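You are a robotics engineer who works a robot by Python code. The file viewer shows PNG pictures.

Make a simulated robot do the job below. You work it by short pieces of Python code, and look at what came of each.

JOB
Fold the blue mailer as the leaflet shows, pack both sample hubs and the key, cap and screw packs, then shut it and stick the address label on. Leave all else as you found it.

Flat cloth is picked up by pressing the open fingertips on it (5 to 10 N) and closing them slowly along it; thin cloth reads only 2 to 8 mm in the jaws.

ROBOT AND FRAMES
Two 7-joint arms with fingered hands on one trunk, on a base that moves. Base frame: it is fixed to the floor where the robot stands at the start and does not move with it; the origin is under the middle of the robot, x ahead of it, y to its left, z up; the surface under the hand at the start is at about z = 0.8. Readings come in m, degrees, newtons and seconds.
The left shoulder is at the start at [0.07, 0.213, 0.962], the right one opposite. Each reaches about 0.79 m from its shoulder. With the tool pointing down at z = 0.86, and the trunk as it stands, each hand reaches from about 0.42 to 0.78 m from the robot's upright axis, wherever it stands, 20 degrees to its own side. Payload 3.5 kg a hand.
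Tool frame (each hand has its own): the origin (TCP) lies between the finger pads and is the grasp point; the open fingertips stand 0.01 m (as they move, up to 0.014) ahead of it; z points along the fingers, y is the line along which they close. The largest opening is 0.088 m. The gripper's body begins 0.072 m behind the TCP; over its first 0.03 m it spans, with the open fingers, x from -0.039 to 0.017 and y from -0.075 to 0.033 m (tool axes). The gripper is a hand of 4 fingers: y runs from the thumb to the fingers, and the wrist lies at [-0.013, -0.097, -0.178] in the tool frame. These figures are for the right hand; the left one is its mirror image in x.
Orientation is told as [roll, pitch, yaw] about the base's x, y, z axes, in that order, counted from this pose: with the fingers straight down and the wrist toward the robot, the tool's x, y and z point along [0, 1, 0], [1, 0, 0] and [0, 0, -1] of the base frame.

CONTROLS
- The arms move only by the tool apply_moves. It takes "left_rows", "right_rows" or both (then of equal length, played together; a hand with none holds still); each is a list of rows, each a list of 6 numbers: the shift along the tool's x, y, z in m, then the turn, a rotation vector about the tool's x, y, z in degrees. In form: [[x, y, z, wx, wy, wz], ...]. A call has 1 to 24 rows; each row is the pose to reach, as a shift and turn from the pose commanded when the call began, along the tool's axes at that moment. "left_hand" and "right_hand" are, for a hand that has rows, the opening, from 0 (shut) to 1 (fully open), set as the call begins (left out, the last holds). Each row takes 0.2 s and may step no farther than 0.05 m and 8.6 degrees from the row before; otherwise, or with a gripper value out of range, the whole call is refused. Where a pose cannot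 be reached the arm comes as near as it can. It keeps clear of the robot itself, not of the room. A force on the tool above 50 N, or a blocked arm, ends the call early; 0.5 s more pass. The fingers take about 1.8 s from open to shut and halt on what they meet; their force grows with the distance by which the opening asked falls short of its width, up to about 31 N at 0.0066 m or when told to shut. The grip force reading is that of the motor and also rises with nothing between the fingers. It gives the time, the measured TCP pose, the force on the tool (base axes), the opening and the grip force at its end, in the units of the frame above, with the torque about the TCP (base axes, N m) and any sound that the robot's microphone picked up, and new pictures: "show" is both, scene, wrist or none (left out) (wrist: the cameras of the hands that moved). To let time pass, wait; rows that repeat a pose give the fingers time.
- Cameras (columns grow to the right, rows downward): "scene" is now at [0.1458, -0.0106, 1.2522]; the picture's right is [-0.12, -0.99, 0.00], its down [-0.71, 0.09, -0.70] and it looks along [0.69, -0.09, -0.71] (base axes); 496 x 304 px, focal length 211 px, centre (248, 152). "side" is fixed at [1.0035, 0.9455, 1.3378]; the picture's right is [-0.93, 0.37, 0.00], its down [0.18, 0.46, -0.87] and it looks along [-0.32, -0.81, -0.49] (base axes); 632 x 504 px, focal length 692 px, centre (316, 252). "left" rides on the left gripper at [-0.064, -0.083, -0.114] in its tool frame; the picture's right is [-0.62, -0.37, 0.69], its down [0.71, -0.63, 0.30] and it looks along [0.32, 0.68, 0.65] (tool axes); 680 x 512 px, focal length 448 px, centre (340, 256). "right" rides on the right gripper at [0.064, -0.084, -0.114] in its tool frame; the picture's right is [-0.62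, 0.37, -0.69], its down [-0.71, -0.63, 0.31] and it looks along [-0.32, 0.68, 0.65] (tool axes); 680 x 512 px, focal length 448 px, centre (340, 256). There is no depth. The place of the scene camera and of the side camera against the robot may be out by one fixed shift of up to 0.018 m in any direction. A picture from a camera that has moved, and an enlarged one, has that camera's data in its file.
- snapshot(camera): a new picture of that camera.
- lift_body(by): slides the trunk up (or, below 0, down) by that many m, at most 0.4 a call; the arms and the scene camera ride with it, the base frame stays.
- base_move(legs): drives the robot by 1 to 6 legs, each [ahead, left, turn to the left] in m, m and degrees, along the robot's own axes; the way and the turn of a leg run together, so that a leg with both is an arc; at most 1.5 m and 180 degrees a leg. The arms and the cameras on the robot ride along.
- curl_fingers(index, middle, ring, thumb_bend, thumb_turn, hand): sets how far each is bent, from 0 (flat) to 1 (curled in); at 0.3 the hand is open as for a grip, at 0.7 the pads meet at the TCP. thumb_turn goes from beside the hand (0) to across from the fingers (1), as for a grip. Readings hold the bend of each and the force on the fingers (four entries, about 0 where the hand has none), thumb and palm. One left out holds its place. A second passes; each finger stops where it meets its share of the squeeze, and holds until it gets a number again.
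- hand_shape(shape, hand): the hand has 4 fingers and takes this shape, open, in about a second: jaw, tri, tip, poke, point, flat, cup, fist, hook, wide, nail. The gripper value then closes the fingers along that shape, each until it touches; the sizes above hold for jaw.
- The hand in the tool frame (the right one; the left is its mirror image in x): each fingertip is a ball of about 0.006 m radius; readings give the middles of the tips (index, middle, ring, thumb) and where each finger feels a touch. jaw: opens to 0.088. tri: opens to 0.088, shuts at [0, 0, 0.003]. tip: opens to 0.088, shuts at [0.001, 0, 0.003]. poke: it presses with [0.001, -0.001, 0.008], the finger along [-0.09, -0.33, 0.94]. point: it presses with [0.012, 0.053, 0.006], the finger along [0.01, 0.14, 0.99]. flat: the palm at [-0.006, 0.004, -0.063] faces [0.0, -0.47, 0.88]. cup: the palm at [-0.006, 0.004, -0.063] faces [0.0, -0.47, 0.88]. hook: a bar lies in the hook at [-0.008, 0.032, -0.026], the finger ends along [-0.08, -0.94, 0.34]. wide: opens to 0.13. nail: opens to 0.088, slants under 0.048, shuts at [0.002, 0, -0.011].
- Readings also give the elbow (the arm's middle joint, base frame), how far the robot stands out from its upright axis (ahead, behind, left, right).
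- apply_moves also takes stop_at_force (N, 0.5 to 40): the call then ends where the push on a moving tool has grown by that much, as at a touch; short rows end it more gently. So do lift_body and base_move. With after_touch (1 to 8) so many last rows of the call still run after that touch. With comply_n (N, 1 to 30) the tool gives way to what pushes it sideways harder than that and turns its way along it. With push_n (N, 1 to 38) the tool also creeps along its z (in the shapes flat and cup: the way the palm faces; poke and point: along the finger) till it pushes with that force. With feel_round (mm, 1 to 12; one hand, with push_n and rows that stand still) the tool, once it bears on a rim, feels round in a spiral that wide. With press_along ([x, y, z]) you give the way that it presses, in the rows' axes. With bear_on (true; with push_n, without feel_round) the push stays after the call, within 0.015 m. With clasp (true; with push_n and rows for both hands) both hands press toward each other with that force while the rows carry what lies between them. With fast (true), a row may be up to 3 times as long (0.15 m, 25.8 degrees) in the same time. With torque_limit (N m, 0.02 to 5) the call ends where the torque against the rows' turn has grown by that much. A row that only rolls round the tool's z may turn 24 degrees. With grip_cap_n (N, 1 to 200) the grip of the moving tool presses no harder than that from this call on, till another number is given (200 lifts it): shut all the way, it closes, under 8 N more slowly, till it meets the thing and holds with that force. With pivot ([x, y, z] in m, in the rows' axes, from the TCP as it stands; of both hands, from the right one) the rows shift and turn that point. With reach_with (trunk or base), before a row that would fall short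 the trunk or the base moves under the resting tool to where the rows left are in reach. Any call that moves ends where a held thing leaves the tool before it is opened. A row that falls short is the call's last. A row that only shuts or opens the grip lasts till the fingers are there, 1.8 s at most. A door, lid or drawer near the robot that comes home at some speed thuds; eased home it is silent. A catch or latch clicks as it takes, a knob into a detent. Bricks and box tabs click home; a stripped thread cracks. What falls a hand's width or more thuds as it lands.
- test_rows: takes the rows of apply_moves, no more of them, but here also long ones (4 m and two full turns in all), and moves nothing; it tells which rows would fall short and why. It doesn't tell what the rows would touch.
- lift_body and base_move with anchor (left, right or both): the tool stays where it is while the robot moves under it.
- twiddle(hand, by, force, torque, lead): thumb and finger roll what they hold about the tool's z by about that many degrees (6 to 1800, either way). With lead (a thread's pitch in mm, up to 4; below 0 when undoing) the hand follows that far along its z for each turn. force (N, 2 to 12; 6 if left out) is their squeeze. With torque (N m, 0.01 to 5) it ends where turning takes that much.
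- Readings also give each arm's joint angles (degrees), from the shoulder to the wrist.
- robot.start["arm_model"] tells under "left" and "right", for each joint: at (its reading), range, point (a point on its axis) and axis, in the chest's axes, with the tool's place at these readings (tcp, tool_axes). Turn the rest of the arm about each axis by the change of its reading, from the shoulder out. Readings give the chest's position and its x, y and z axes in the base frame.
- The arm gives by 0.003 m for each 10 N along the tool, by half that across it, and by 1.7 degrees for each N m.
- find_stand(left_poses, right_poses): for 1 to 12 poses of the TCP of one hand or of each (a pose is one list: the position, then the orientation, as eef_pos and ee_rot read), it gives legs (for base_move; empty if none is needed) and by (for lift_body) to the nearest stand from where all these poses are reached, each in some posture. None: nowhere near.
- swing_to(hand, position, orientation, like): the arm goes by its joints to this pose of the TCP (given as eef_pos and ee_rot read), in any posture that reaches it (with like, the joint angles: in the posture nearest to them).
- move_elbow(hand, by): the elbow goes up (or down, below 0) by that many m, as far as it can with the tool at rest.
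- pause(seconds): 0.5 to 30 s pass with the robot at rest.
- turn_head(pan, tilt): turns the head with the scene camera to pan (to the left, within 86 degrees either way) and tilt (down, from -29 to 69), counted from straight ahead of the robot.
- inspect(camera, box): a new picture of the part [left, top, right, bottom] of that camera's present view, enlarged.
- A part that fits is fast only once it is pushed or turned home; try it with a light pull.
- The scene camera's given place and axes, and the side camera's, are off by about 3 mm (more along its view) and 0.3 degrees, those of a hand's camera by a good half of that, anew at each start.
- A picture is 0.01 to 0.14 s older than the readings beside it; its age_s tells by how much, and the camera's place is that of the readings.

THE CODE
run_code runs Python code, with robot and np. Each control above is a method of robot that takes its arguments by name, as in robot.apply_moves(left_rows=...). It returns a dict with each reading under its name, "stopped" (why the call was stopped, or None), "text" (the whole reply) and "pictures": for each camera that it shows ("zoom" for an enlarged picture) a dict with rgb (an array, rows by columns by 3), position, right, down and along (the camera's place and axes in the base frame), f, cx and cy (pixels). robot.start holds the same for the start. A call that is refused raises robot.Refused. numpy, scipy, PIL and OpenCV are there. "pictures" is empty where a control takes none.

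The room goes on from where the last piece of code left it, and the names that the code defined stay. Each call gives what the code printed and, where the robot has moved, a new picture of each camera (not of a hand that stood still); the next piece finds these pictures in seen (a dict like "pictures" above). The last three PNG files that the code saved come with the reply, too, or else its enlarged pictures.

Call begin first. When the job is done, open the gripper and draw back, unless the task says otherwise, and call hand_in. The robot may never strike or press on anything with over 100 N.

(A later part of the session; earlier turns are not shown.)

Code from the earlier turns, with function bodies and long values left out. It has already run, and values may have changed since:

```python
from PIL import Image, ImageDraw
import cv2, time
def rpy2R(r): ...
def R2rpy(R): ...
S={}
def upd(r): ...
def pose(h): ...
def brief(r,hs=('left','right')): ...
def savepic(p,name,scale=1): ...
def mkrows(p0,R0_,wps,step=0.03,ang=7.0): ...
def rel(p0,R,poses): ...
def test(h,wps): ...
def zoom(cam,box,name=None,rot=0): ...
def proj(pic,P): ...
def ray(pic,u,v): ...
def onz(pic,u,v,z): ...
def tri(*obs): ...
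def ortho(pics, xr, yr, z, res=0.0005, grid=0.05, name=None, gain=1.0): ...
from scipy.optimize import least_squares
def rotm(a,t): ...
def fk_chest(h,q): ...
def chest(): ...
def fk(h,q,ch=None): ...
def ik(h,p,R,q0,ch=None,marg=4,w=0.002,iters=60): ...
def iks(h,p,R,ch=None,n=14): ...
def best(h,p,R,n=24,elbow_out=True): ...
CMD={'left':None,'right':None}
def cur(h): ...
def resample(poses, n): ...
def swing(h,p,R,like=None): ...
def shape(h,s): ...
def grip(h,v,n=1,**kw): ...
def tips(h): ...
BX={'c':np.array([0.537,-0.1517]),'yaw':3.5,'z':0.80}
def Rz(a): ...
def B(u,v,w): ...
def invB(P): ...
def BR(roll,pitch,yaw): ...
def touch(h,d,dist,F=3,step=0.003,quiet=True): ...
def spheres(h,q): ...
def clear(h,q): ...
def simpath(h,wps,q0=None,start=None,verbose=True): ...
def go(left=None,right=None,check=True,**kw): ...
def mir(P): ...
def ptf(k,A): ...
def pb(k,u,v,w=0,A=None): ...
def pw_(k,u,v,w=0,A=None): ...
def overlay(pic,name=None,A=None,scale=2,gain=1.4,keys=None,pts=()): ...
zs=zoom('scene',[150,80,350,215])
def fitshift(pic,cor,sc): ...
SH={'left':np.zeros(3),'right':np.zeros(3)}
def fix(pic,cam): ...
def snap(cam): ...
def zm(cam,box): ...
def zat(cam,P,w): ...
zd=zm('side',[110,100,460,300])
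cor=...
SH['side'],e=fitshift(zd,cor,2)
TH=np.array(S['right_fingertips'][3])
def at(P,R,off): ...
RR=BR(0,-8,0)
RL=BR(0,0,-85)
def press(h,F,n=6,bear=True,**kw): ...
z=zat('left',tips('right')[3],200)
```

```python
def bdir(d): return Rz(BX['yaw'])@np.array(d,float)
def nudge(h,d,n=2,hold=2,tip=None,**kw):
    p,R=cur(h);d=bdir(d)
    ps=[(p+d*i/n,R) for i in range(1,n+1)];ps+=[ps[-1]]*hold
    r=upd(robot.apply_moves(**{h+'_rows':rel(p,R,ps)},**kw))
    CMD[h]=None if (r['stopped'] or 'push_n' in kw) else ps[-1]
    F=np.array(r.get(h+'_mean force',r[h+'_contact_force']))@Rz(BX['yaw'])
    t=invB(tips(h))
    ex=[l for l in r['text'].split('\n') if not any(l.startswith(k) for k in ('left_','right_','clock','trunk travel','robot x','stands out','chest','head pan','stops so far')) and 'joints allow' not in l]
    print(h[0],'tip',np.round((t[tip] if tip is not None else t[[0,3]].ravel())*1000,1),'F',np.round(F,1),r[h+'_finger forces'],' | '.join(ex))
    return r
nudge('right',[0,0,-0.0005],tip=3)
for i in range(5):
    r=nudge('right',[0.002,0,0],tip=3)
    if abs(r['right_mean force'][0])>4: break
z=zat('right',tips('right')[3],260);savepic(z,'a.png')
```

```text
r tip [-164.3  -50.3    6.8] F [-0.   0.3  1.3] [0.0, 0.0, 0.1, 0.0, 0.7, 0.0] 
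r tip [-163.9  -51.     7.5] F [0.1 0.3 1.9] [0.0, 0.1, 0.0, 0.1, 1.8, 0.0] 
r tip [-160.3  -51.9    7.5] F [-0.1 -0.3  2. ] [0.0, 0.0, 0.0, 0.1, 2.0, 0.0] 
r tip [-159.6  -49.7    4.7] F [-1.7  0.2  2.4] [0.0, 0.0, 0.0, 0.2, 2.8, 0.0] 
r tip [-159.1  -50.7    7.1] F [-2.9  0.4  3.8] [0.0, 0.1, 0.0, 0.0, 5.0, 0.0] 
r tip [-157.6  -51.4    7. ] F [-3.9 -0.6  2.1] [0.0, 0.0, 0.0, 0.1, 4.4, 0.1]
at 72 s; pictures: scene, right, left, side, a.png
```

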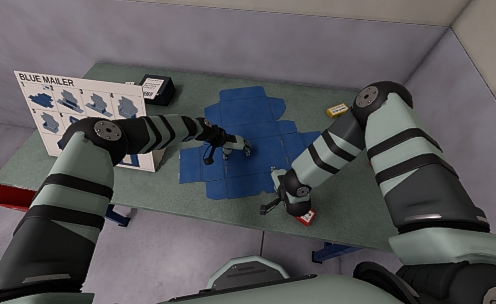

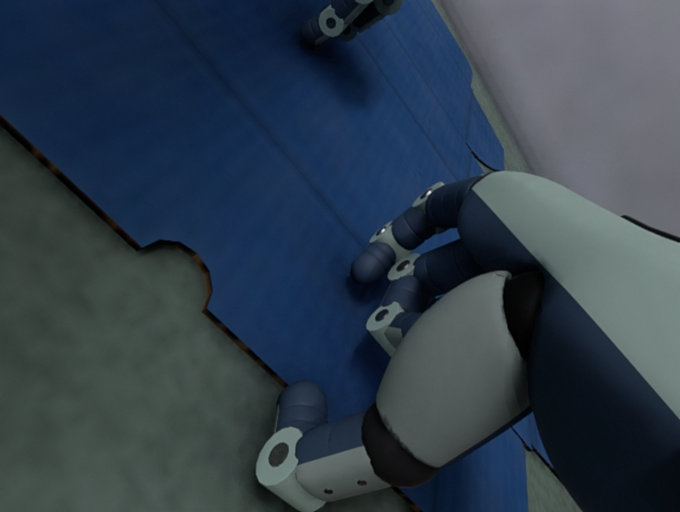

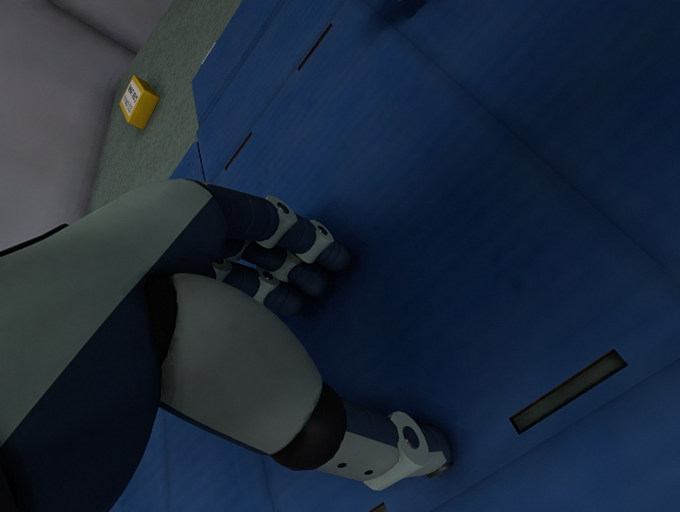

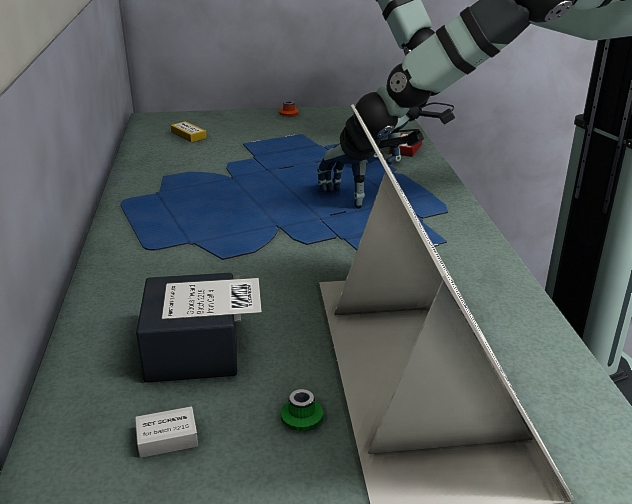

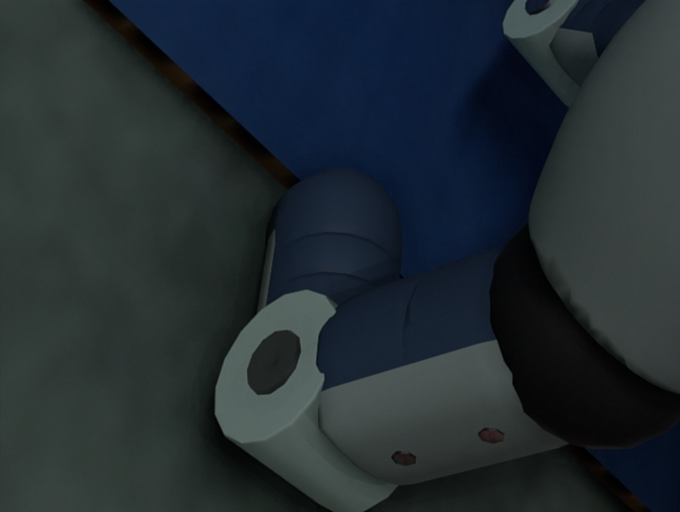

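```python
for d in ([0,0,0.002],[0,0,0.003],[0.0003,0,0.004],[0.001,0,0.005]):
    r=nudge('right',d,tip=3)
z=zat('right',tips('right')[3],260);savepic(z,'a.png')
```

```text
r tip [-156.3  -50.6    7.3] F [-3.8 -1.2  0.3] [0.1, 0.0, 0.1, 0.0, 4.1, 0.1] 
r tip [-155.1  -51.4   11.4] F [-3.2 -0.3 -1.2] [0.0, 0.1, 0.0, 0.0, 3.1, 0.0] 
r tip [-154.   -50.8   16.6] F [-0.1 -0.1 -0. ] [0.0, 0.1, 0.1, 0.0, 0.0, 0.1] 
r tip [-153.1  -53.2   21.2] F [0.2 0.1 0. ] [0.0, 0.0, 0.1, 0.1, 0.0, 0.0]
at 77 s; pictures: scene, right, side, a.png
```

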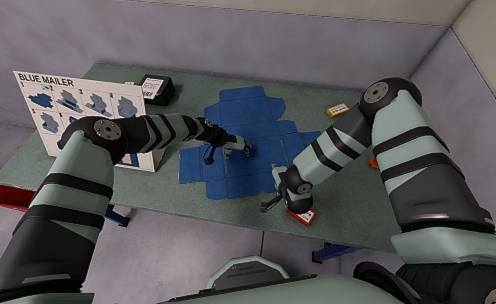

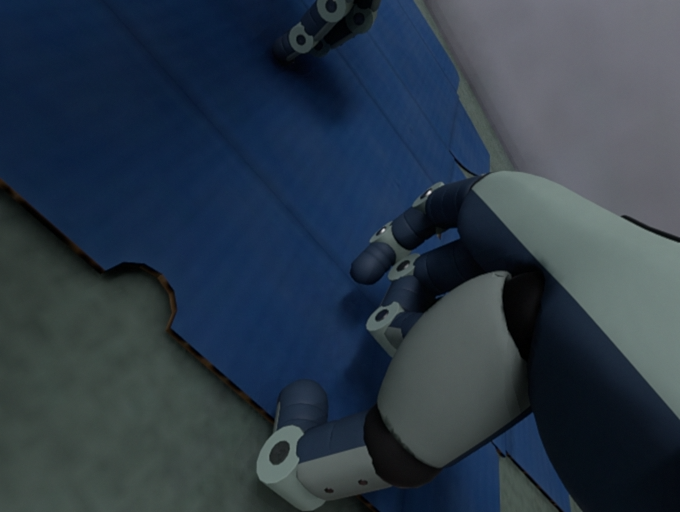

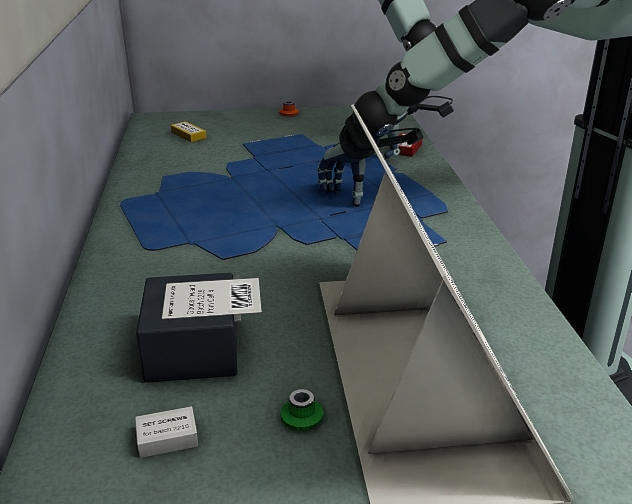

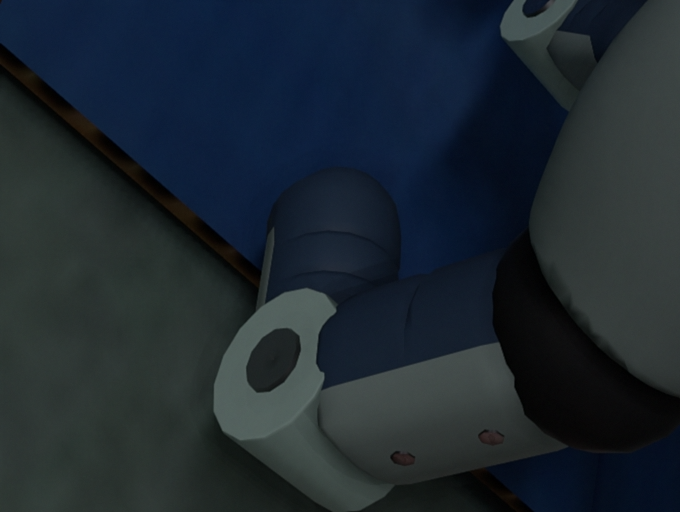

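```python
RR0=BR(0,0,0)
go(right=[at(B(-0.15,-0.05,0.05),RR0,TH),at(B(-0.075,-0.03,0.06),RR0,TH)],meas=True)
pl=snap('left')
print(proj(pl,tips('right')))
z=zat('left',tips('right')[3],115);overlay(z,'a.png',keys=[],pts=tips('right'),scale=1.3,gain=2.2)
z=zat('left',tips('right')[0],115);overlay(z,'b.png',keys=[],pts=tips('right'),scale=1.3,gain=2.2)
print(z['f'],np.linalg.norm(z['position']-tips('right')[0]),invB(z['position']),z['down'])
```

```text
t 78.6 stopped: None
  right [0.4933, -0.1851, 0.85] [0.1, 0.2, 3.3] F [-0.1, 0.6, -0.1] gap 0.0444 ff [0.0, 0.0, 0.0, 0.0, 0.1, 0.0] q [102.5, 18.0, 41.5, 109.5, 40.5, 38.8, -6.0]
   right joints allow a turn about the tool's z of: [100.0, -220.0] | stops so far: 1
[[233.7349  88.3709]
 [208.1777 -41.0287]
 [192.9821 -73.4608]
 [319.546  -47.6611]]
2650.1 0.1926203393705529 [-0.0699  0.1437  0.1265] [ 0.6131  0.73   -0.302 ]
at 79 s; pictures: scene, right, side, a.png, b.png
```

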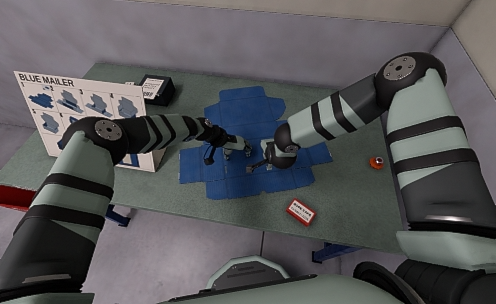

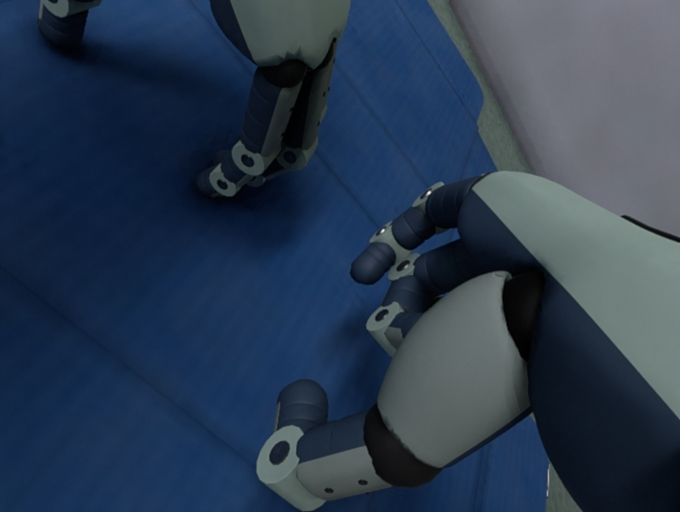

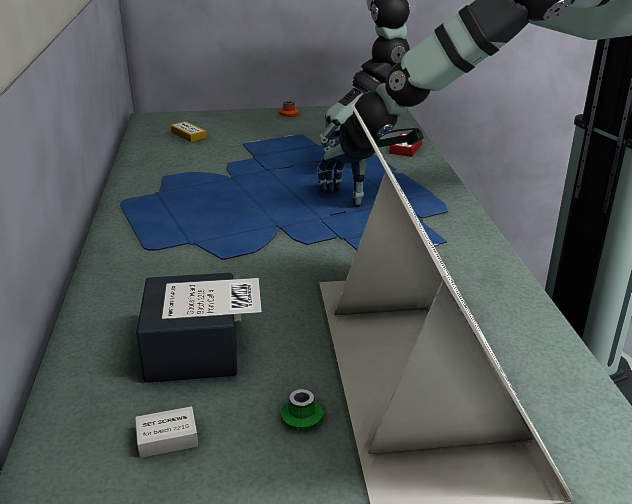

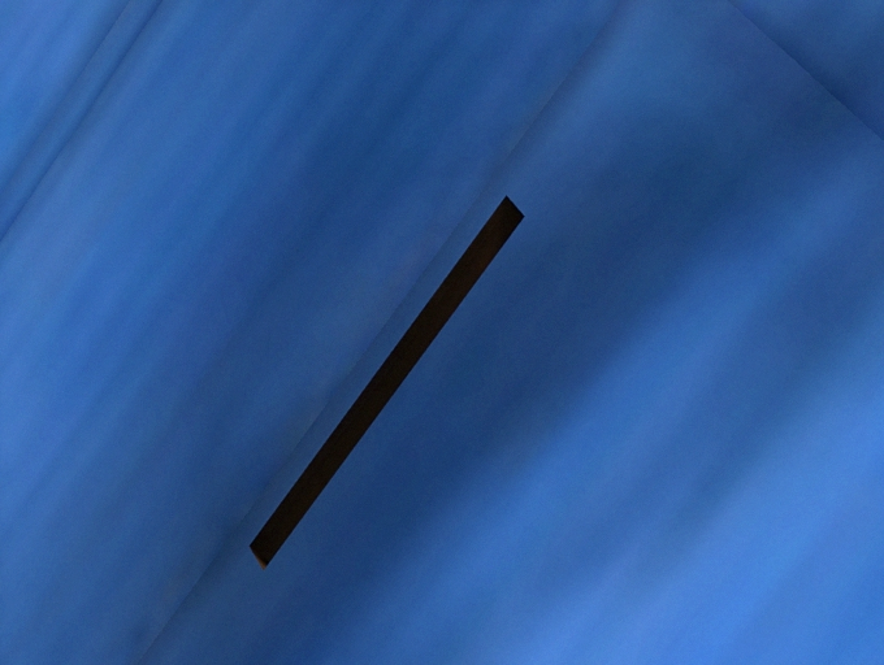

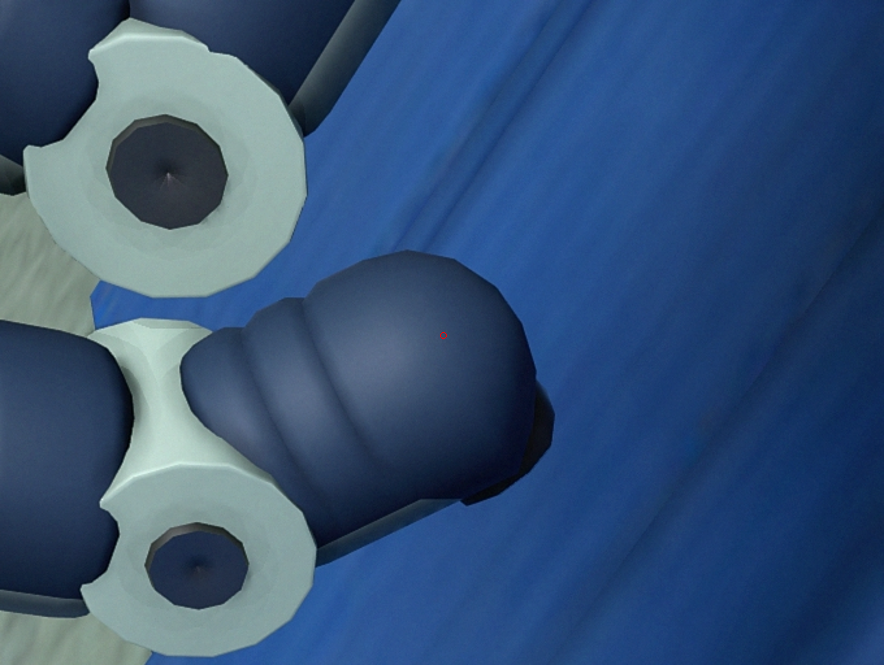

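```python
Rv=BR(27,0,0)
go(right=[at(B(-0.05,-0.03,0.035),Rv,TH)],meas=True)
def profile(h,cam,ti,name,half=0.02,res=0.00005):
    p,R=pose(h);T=tips(h)[ti];z=zat(cam,T,130)
    n=int(2*half/res);a=(np.arange(n)-n/2)*res
    P=T+a[None,:,None]*R[:,1]+a[:,None,None]*R[:,2]
    uv=proj(z,P).astype(np.float32);im=cv2.remap(z['rgb'],uv[...,0],uv[...,1],cv2.INTER_CUBIC)
    im=Image.fromarray(np.clip(im*2.5,0,255).astype(np.uint8));d=ImageDraw.Draw(im)
    for i in range(-15,16,5):
        for j in range(-15,16,5):
            u=n/2+i*0.001/res;v=n/2+j*0.001/res;d.ellipse([u-2,v-2,u+2,v+2],fill=(255,0,0) if i==j==0 else (255,255,0))
    im.save(name)
profile('right','left',3,'a.png')
go(right=[at(B(-0.095,-0.03,0.035),Rv,TH)],meas=True)
profile('right','left',0,'b.png')
```

```text
t 80.0 stopped: None
  right [0.5154, -0.1777, 0.8255] [27.4, 0.0, 3.8] F [0.0, 0.1, 0.7] gap 0.0444 ff [0.0, 0.0, 0.1, 0.1, 0.0, 0.0] q [93.2, 33.8, 34.7, 100.9, -5.7, 25.8, -31.0]
   right joints allow a turn about the tool's z of: [120.0, -230.0] | stops so far: 1
t 81.0 stopped: None
  right [0.4757, -0.1808, 0.8254] [26.9, 0.0, 3.8] F [-0.7, -1.3, 0.0] gap 0.0444 ff [0.0, 0.1, 0.0, 0.0, 0.0, 0.0] q [94.3, 37.1, 32.6, 110.5, -8.0, 32.6, -35.0]
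   right joints allow a turn about the tool's z of: [240.0, -200.0] | stops so far: 1
at 81 s; pictures: scene, right, side, a.png, b.png
```

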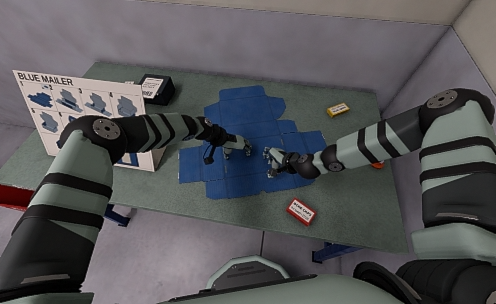

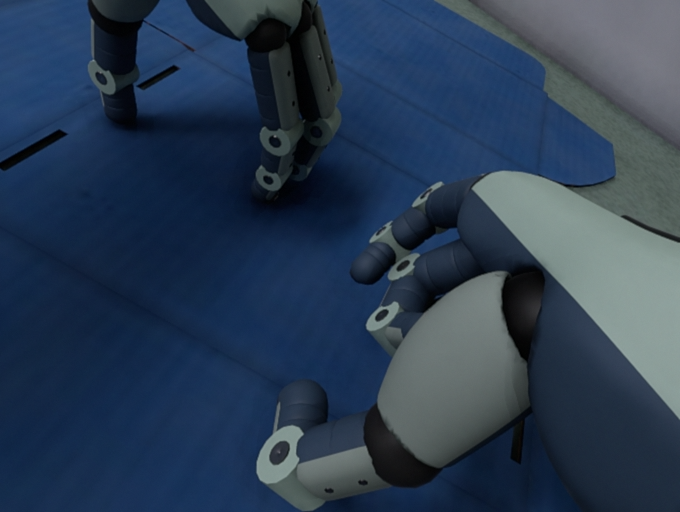

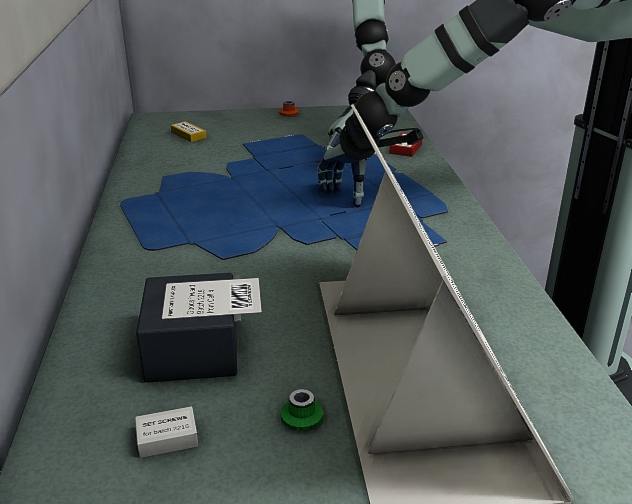

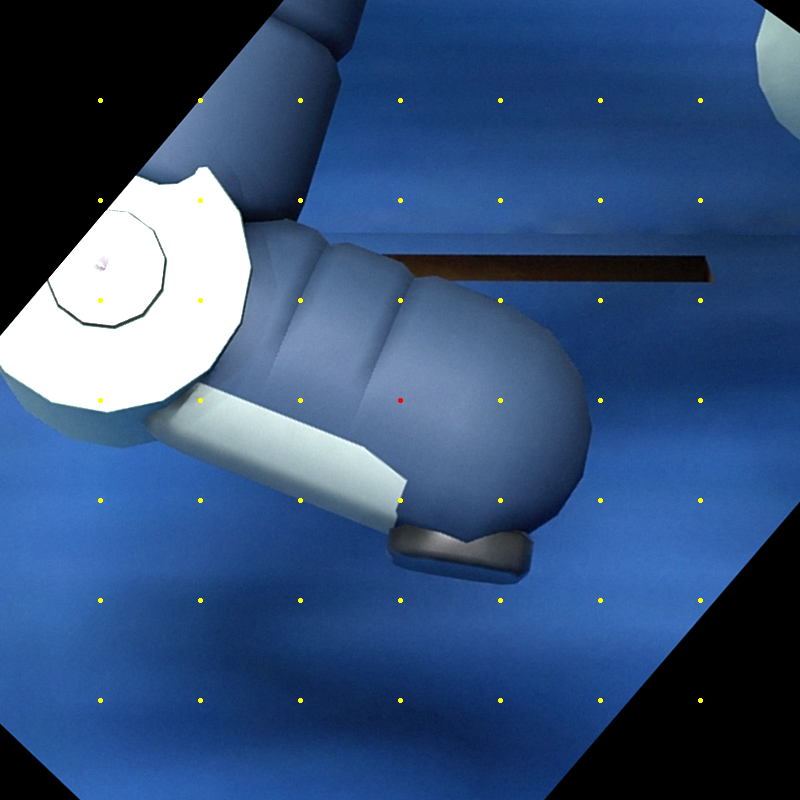

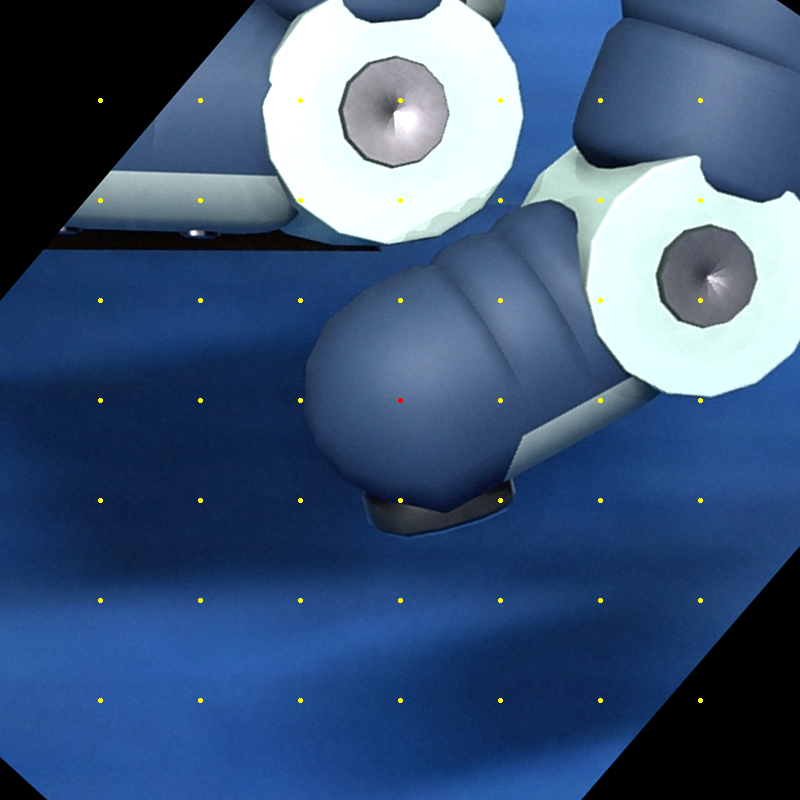

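```python
go(right=[at(B(-0.15,-0.06,0.06),RR,TH)],meas=True,quiet=True)
go(left=[(B(0,0.065,0.03),RL),(B(-0.005,0.01,0.03),RL),(B(-0.005,0.01,0.018),RL)],meas=True,quiet=True,left_hand=1.0)
shape('right','tip');grip('right',0.6,3);print(S['right_fingertips'])
TH=np.array(S['right_fingertips'][3])
ortho([zm('scene',[170,130,330,228])],(0.34,0.66),(-0.40,0.10),0.803,res=0.0005,name='a.png',gain=1.6)
overlay(snap('right'),'b.png',scale=1.6)
overlay(snap('left'),'c.png',scale=1.6)
```

```text
[[0.0001, 0.0324, 0.003], [-0.0069, -0.0025, -0.0392], [-0.0214, -0.0063, -0.0454], [-0.0006, -0.0329, 0.0027]]
at 90 s; pictures: scene, right, left, side, a.png, b.png, c.png
```

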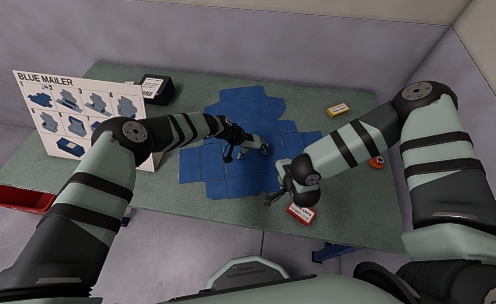

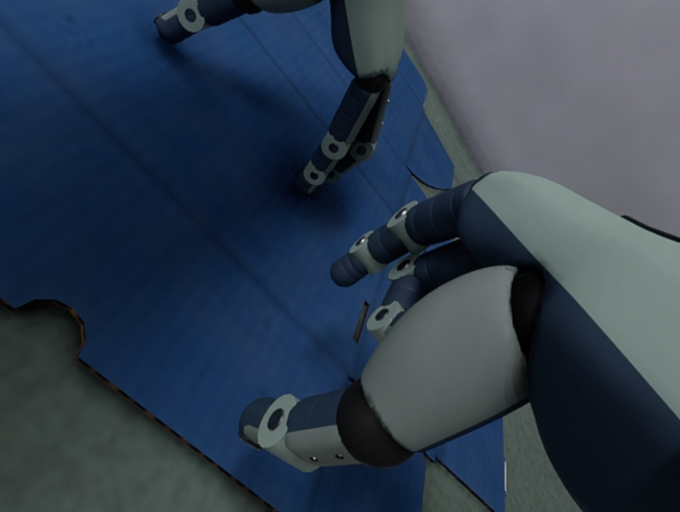

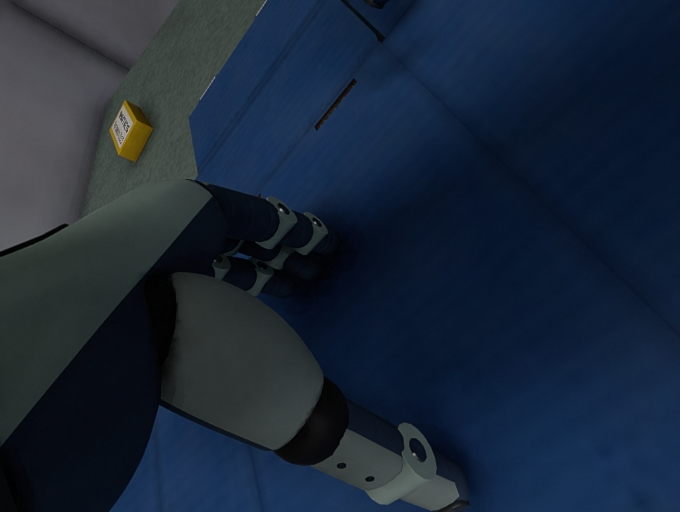

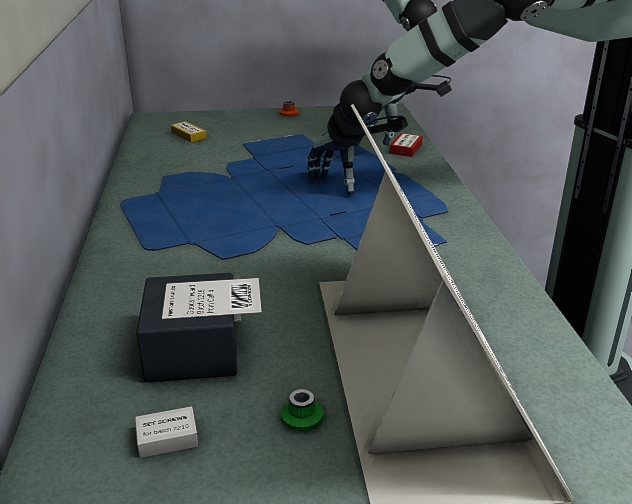

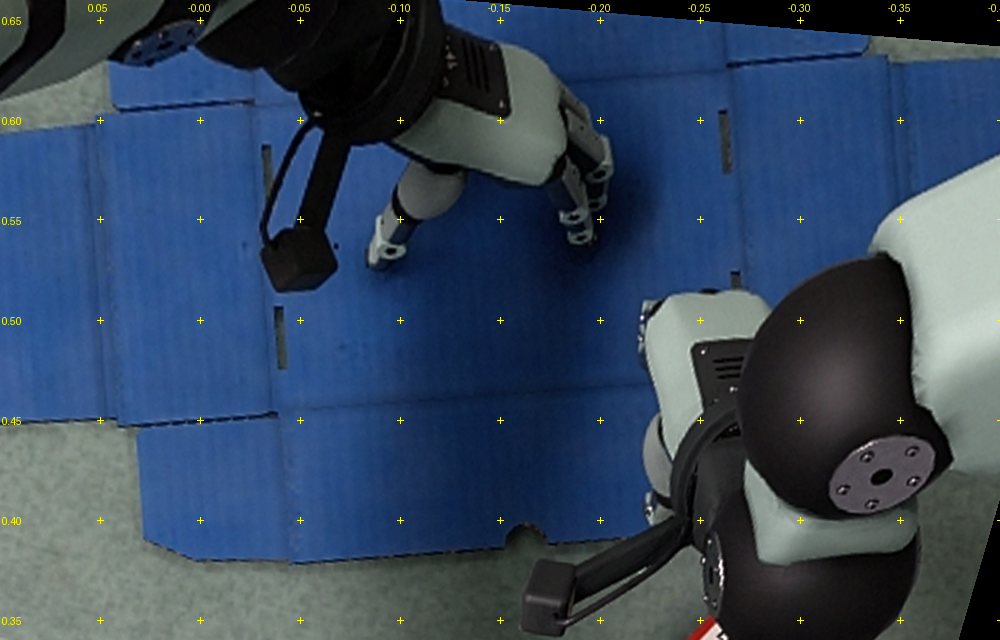

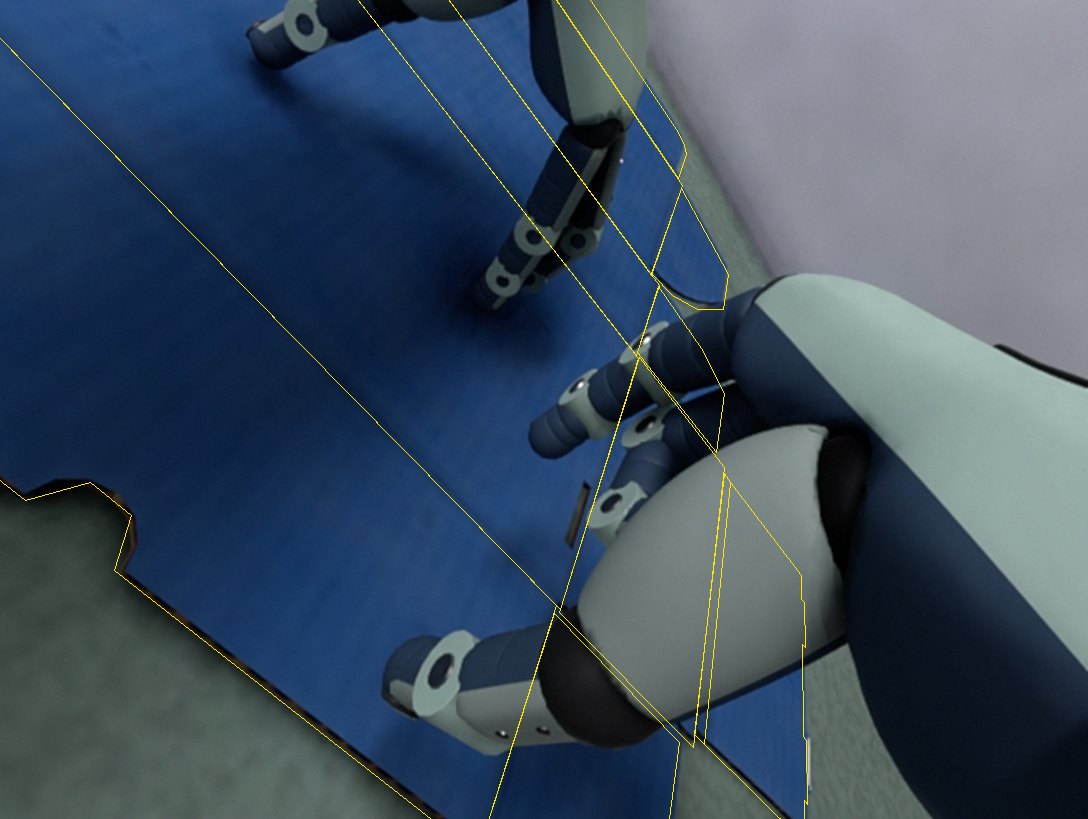

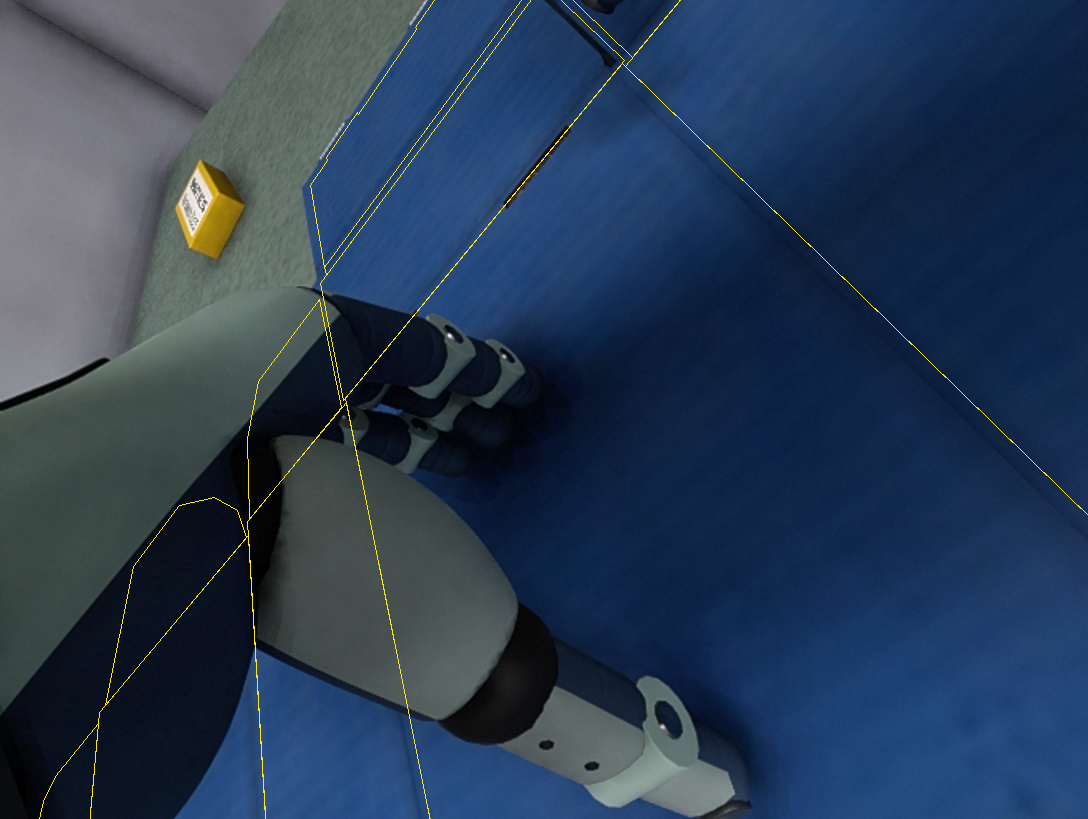

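```python
BX.update(c=np.array([0.538,-0.1512]),yaw=4.15)
touch('left',[0,0,-1],0.015,F=2.5,step=0.002)
press('left',14,n=8)
RR=BR(0,-7,0)
go(right=[at(B(-0.166,-0.035,0.04),RR,TH),at(B(-0.166,-0.035,0.014),RR,TH)],meas=True)
touch('right',[0,0,-1],0.015,F=1.8,step=0.001)
nudge('right',[0,0,0.0003],tip=3)
for i in range(8):
    r=nudge('right',[0.002,0,0],tip=3)
    if abs(r['right_mean force'][0])>6: break
z=zat('right',tips('right')[3],260);savepic(z,'a.png')
```

```text
t 95.6 stopped: None
  left [0.5316, -0.1443, 0.812] [0.3, -1.3, -81.7] F [-3.4, 4.6, 15.7] gap 0.0802 ff [0.0, 15.3, 0.0, 0.1, 0.1, 0.1] q [85.8, -3.0, 40.9, 55.7, 3.1, -25.6, -88.1]
   left joints allow a turn about the tool's z of: [20.0, -100.0] | stops so far: 1
t 97.4 stopped: None
  right [0.4082, -0.1956, 0.8205] [-0.2, -7.2, 3.9] F [-0.3, 0.2, 0.0] gap 0.0522 ff [0.0, 0.0, 0.0, 0.0, 0.0, 0.0] q [88.2, 19.8, 45.6, 122.5, 58.4, 67.9, 9.9]
   right joints allow a turn about the tool's z of: [0.0, 0.0] | stops so far: 1
r tip [-167.4  -36.7    7.2] F [-0.  -0.1  1. ] [0.0, 0.1, 0.0, 0.1, 1.3, 0.0] 
r tip [-165.9  -36.4    8.2] F [-0.2 -0.   0. ] [0.0, 0.1, 0.0, 0.0, 0.0, 0.1] 
r tip [-162.9  -36.4    8. ] F [0.3 0.1 0.1] [0.0, 0.0, 0.0, 0.0, 0.0, 0.1] 
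r tip [-162.2  -37.2    7.4] F [ 0.  -0.  -0.3] [0.0, 0.1, 0.0, 0.1, 0.1, 0.0] 
r tip [-159.   -35.2    8. ] F [-0.1 -0.   0.3] [0.0, 0.1, 0.1, 0.0, 0.5, 0.1] 
r tip [-157.2  -36.9    6.6] F [-0.6 -0.1  0.5] [0.0, 0.0, 0.0, 0.0, 0.6, 0.0] 
r tip [-154.7  -36.7   11. ] F [-0.4  0.2  0.4] [0.1, 0.0, 0.0, 0.1, 0.2, 0.1] 
r tip [-154.   -37.    10.1] F [-0.2 -0.   0.7] [0.0, 0.0, 0.1, 0.0, 0.7, 0.0] 
r tip [-151.6  -35.2    9.9] F [-0.3 -0.4  1.2] [0.0, 0.1, 0.0, 0.0, 2.9, 0.0]
at 112 s; pictures: scene, right, left, side, a.png
```

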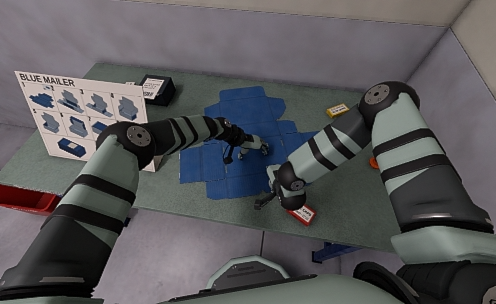

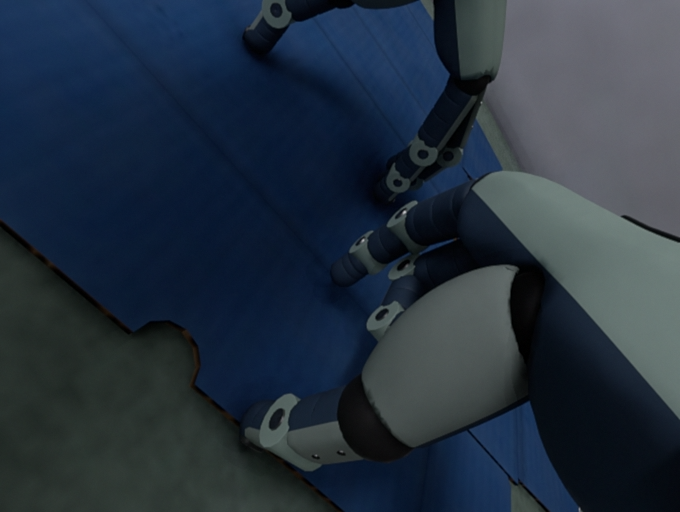

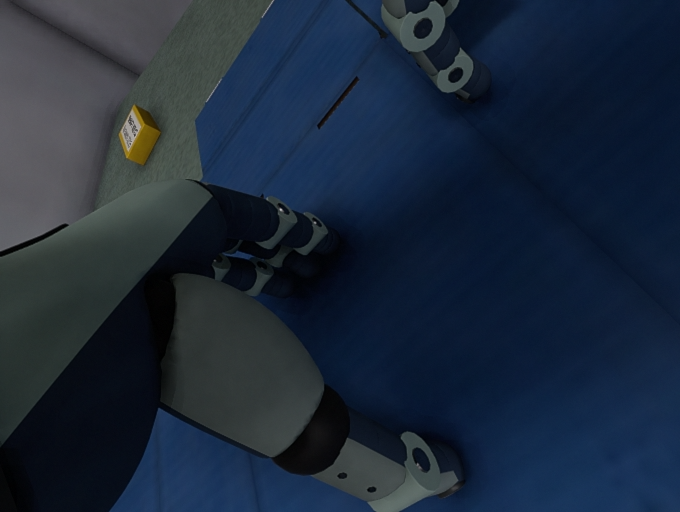

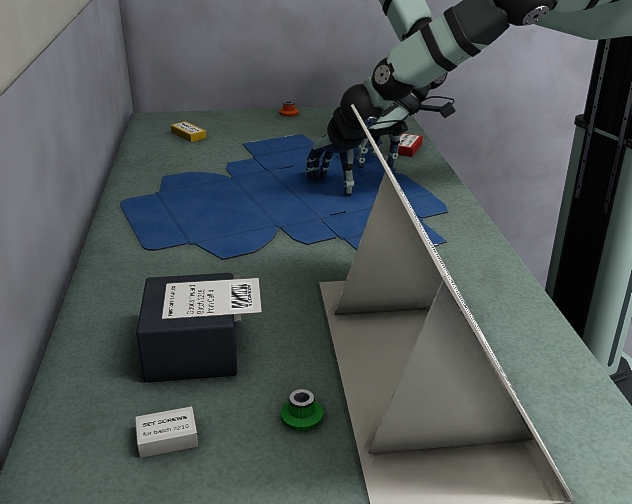

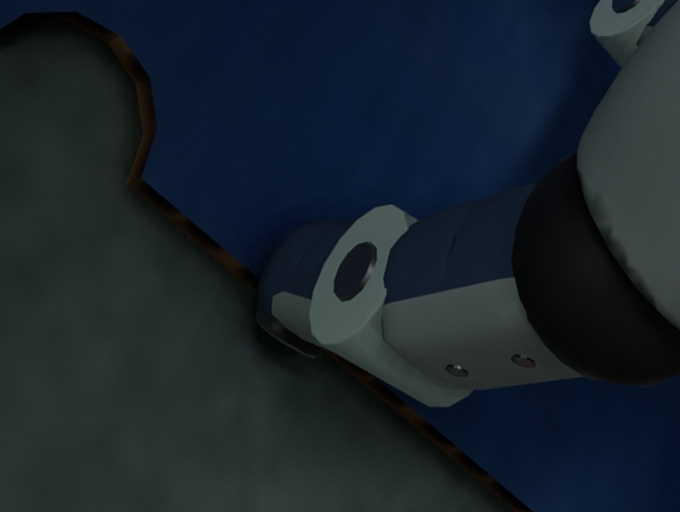

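```python
go(right=[at(B(-0.152,-0.035,0.016),RR,TH),at(B(-0.164,-0.035,0.016),RR,TH),at(B(-0.164,-0.035,0.010),RR,TH)],meas=True,quiet=True)
nudge('right',[0,0,-0.0025],tip=3)
nudge('right',[0,0,-0.002],tip=3)
for i in range(6):
    r=nudge('right',[0.002,0,0],tip=3)
    if abs(r['right_mean force'][0])>6: break
z=zat('right',tips('right')[3],260);savepic(z,'a.png')
```

```text
r tip [-162.   -34.8    7.4] F [ 0.  -0.3  3.6] [0.1, 0.0, 0.1, 0.0, 3.7, 0.0] 
r tip [-163.3  -36.7    8.9] F [ 0.5 -0.5  6.2] [0.0, 0.0, 0.0, 0.0, 6.2, 0.1] 
r tip [-162.8  -35.1    6.6] F [-1.1 -2.   6.1] [0.1, 0.0, 0.0, 0.0, 6.4, 0.1] 
r tip [-159.3  -34.     7.9] F [-1.7 -1.3  5.7] [0.1, 0.1, 0.0, 0.0, 5.7, 0.1] 
r tip [-157.6  -34.8    5.8] F [-2.   0.3  5.8] [0.1, 0.0, 0.0, 0.1, 5.8, 0.0] 
r tip [-156.   -34.9    6.9] F [-1.9  0.9  5.5] [0.0, 0.0, 0.0, 0.1, 7.1, 0.2] 
r tip [-156.7  -33.2    8.9] F [-3.1  0.1  6.8] [0.1, 0.0, 0.1, 0.0, 6.8, 0.0] 
r tip [-154.7  -33.6    7.2] F [-4.1 -0.2  6.8] [0.0, 0.0, 0.0, 0.0, 7.9, 0.0]
at 126 s; pictures: scene, right, left, side, a.png
```

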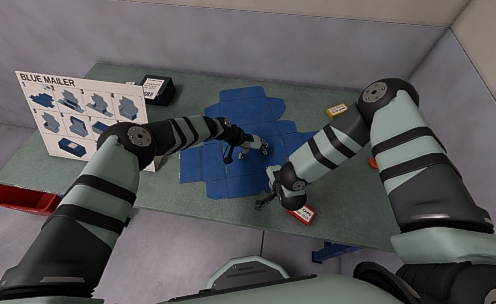

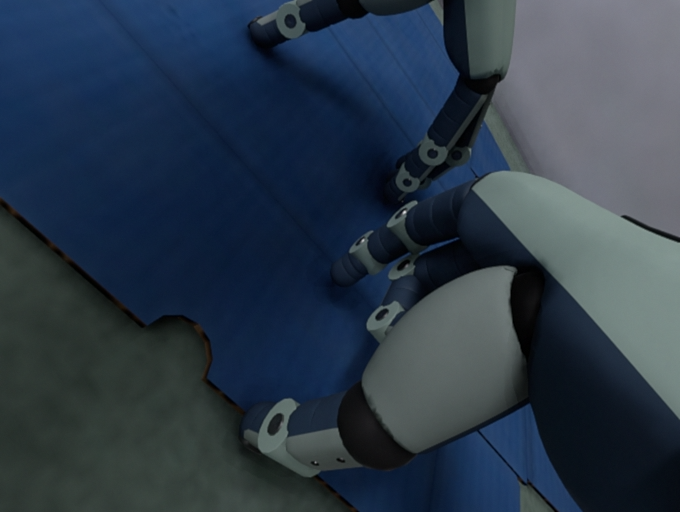

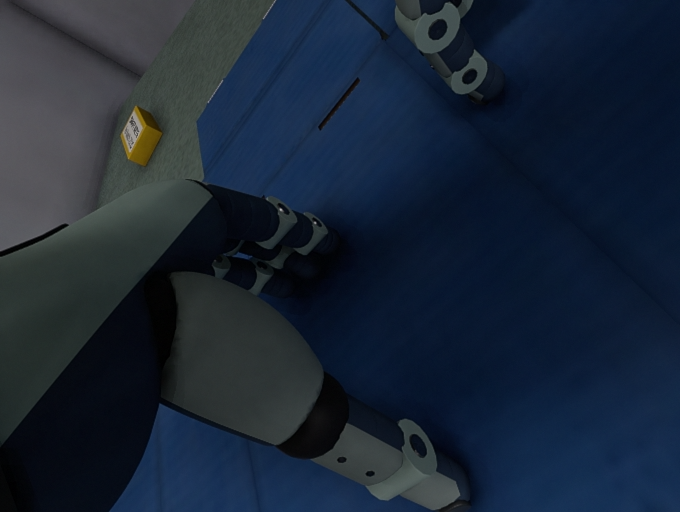

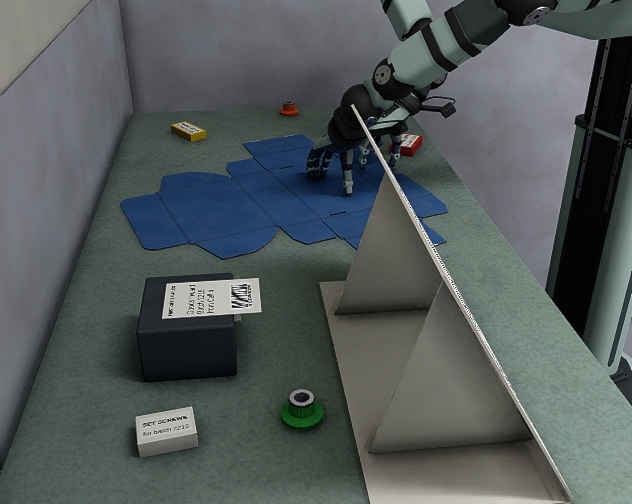

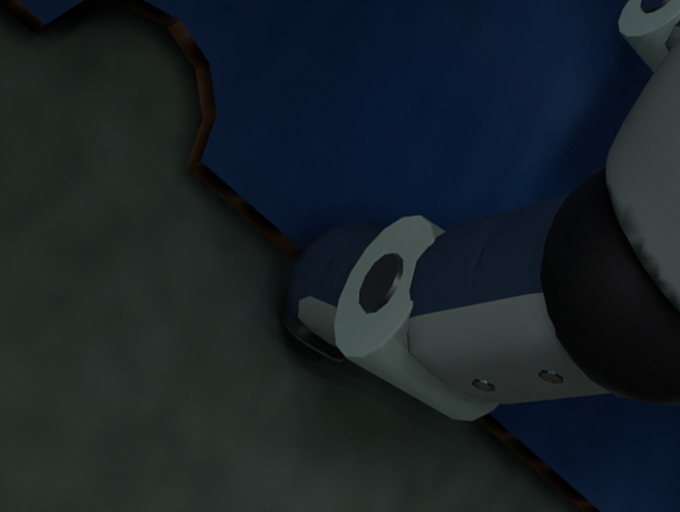

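```python
nudge('right',[0.003,0,0.001],tip=3)
nudge('right',[0.002,0,0.002],tip=3)
nudge('right',[0.001,0,0.002],tip=3)
nudge('right',[0.0005,0,0.002],tip=3)
nudge('right',[0.0005,0,0.002],tip=3)
z=zat('right',tips('right')[3],260);savepic(z,'a.png')
```

```text
r tip [-150.4  -33.9   10.2] F [-5.2 -0.1  6.3] [0.1, 0.0, 0.1, 0.0, 9.7, 0.0] 
r tip [-150.6  -34.3    7.8] F [-5.5  0.4  2.5] [0.1, 0.0, 0.0, 0.0, 7.8, 0.1] 
r tip [-148.6  -34.     9. ] F [-5.6  0.1  0.5] [0.0, 0.0, 0.1, 0.1, 6.0, 0.1] 
r tip [-145.1  -36.3   11.8] F [-0.2  0.  -0.1] [0.0, 0.0, 0.1, 0.1, 0.0, 0.1] 
r tip [-144.9  -35.9   13.4] F [ 0.2 -0.3  0.2] [0.1, 0.0, 0.1, 0.0, 0.0, 0.1]
at 133 s; pictures: scene, right, left, side, a.png
```

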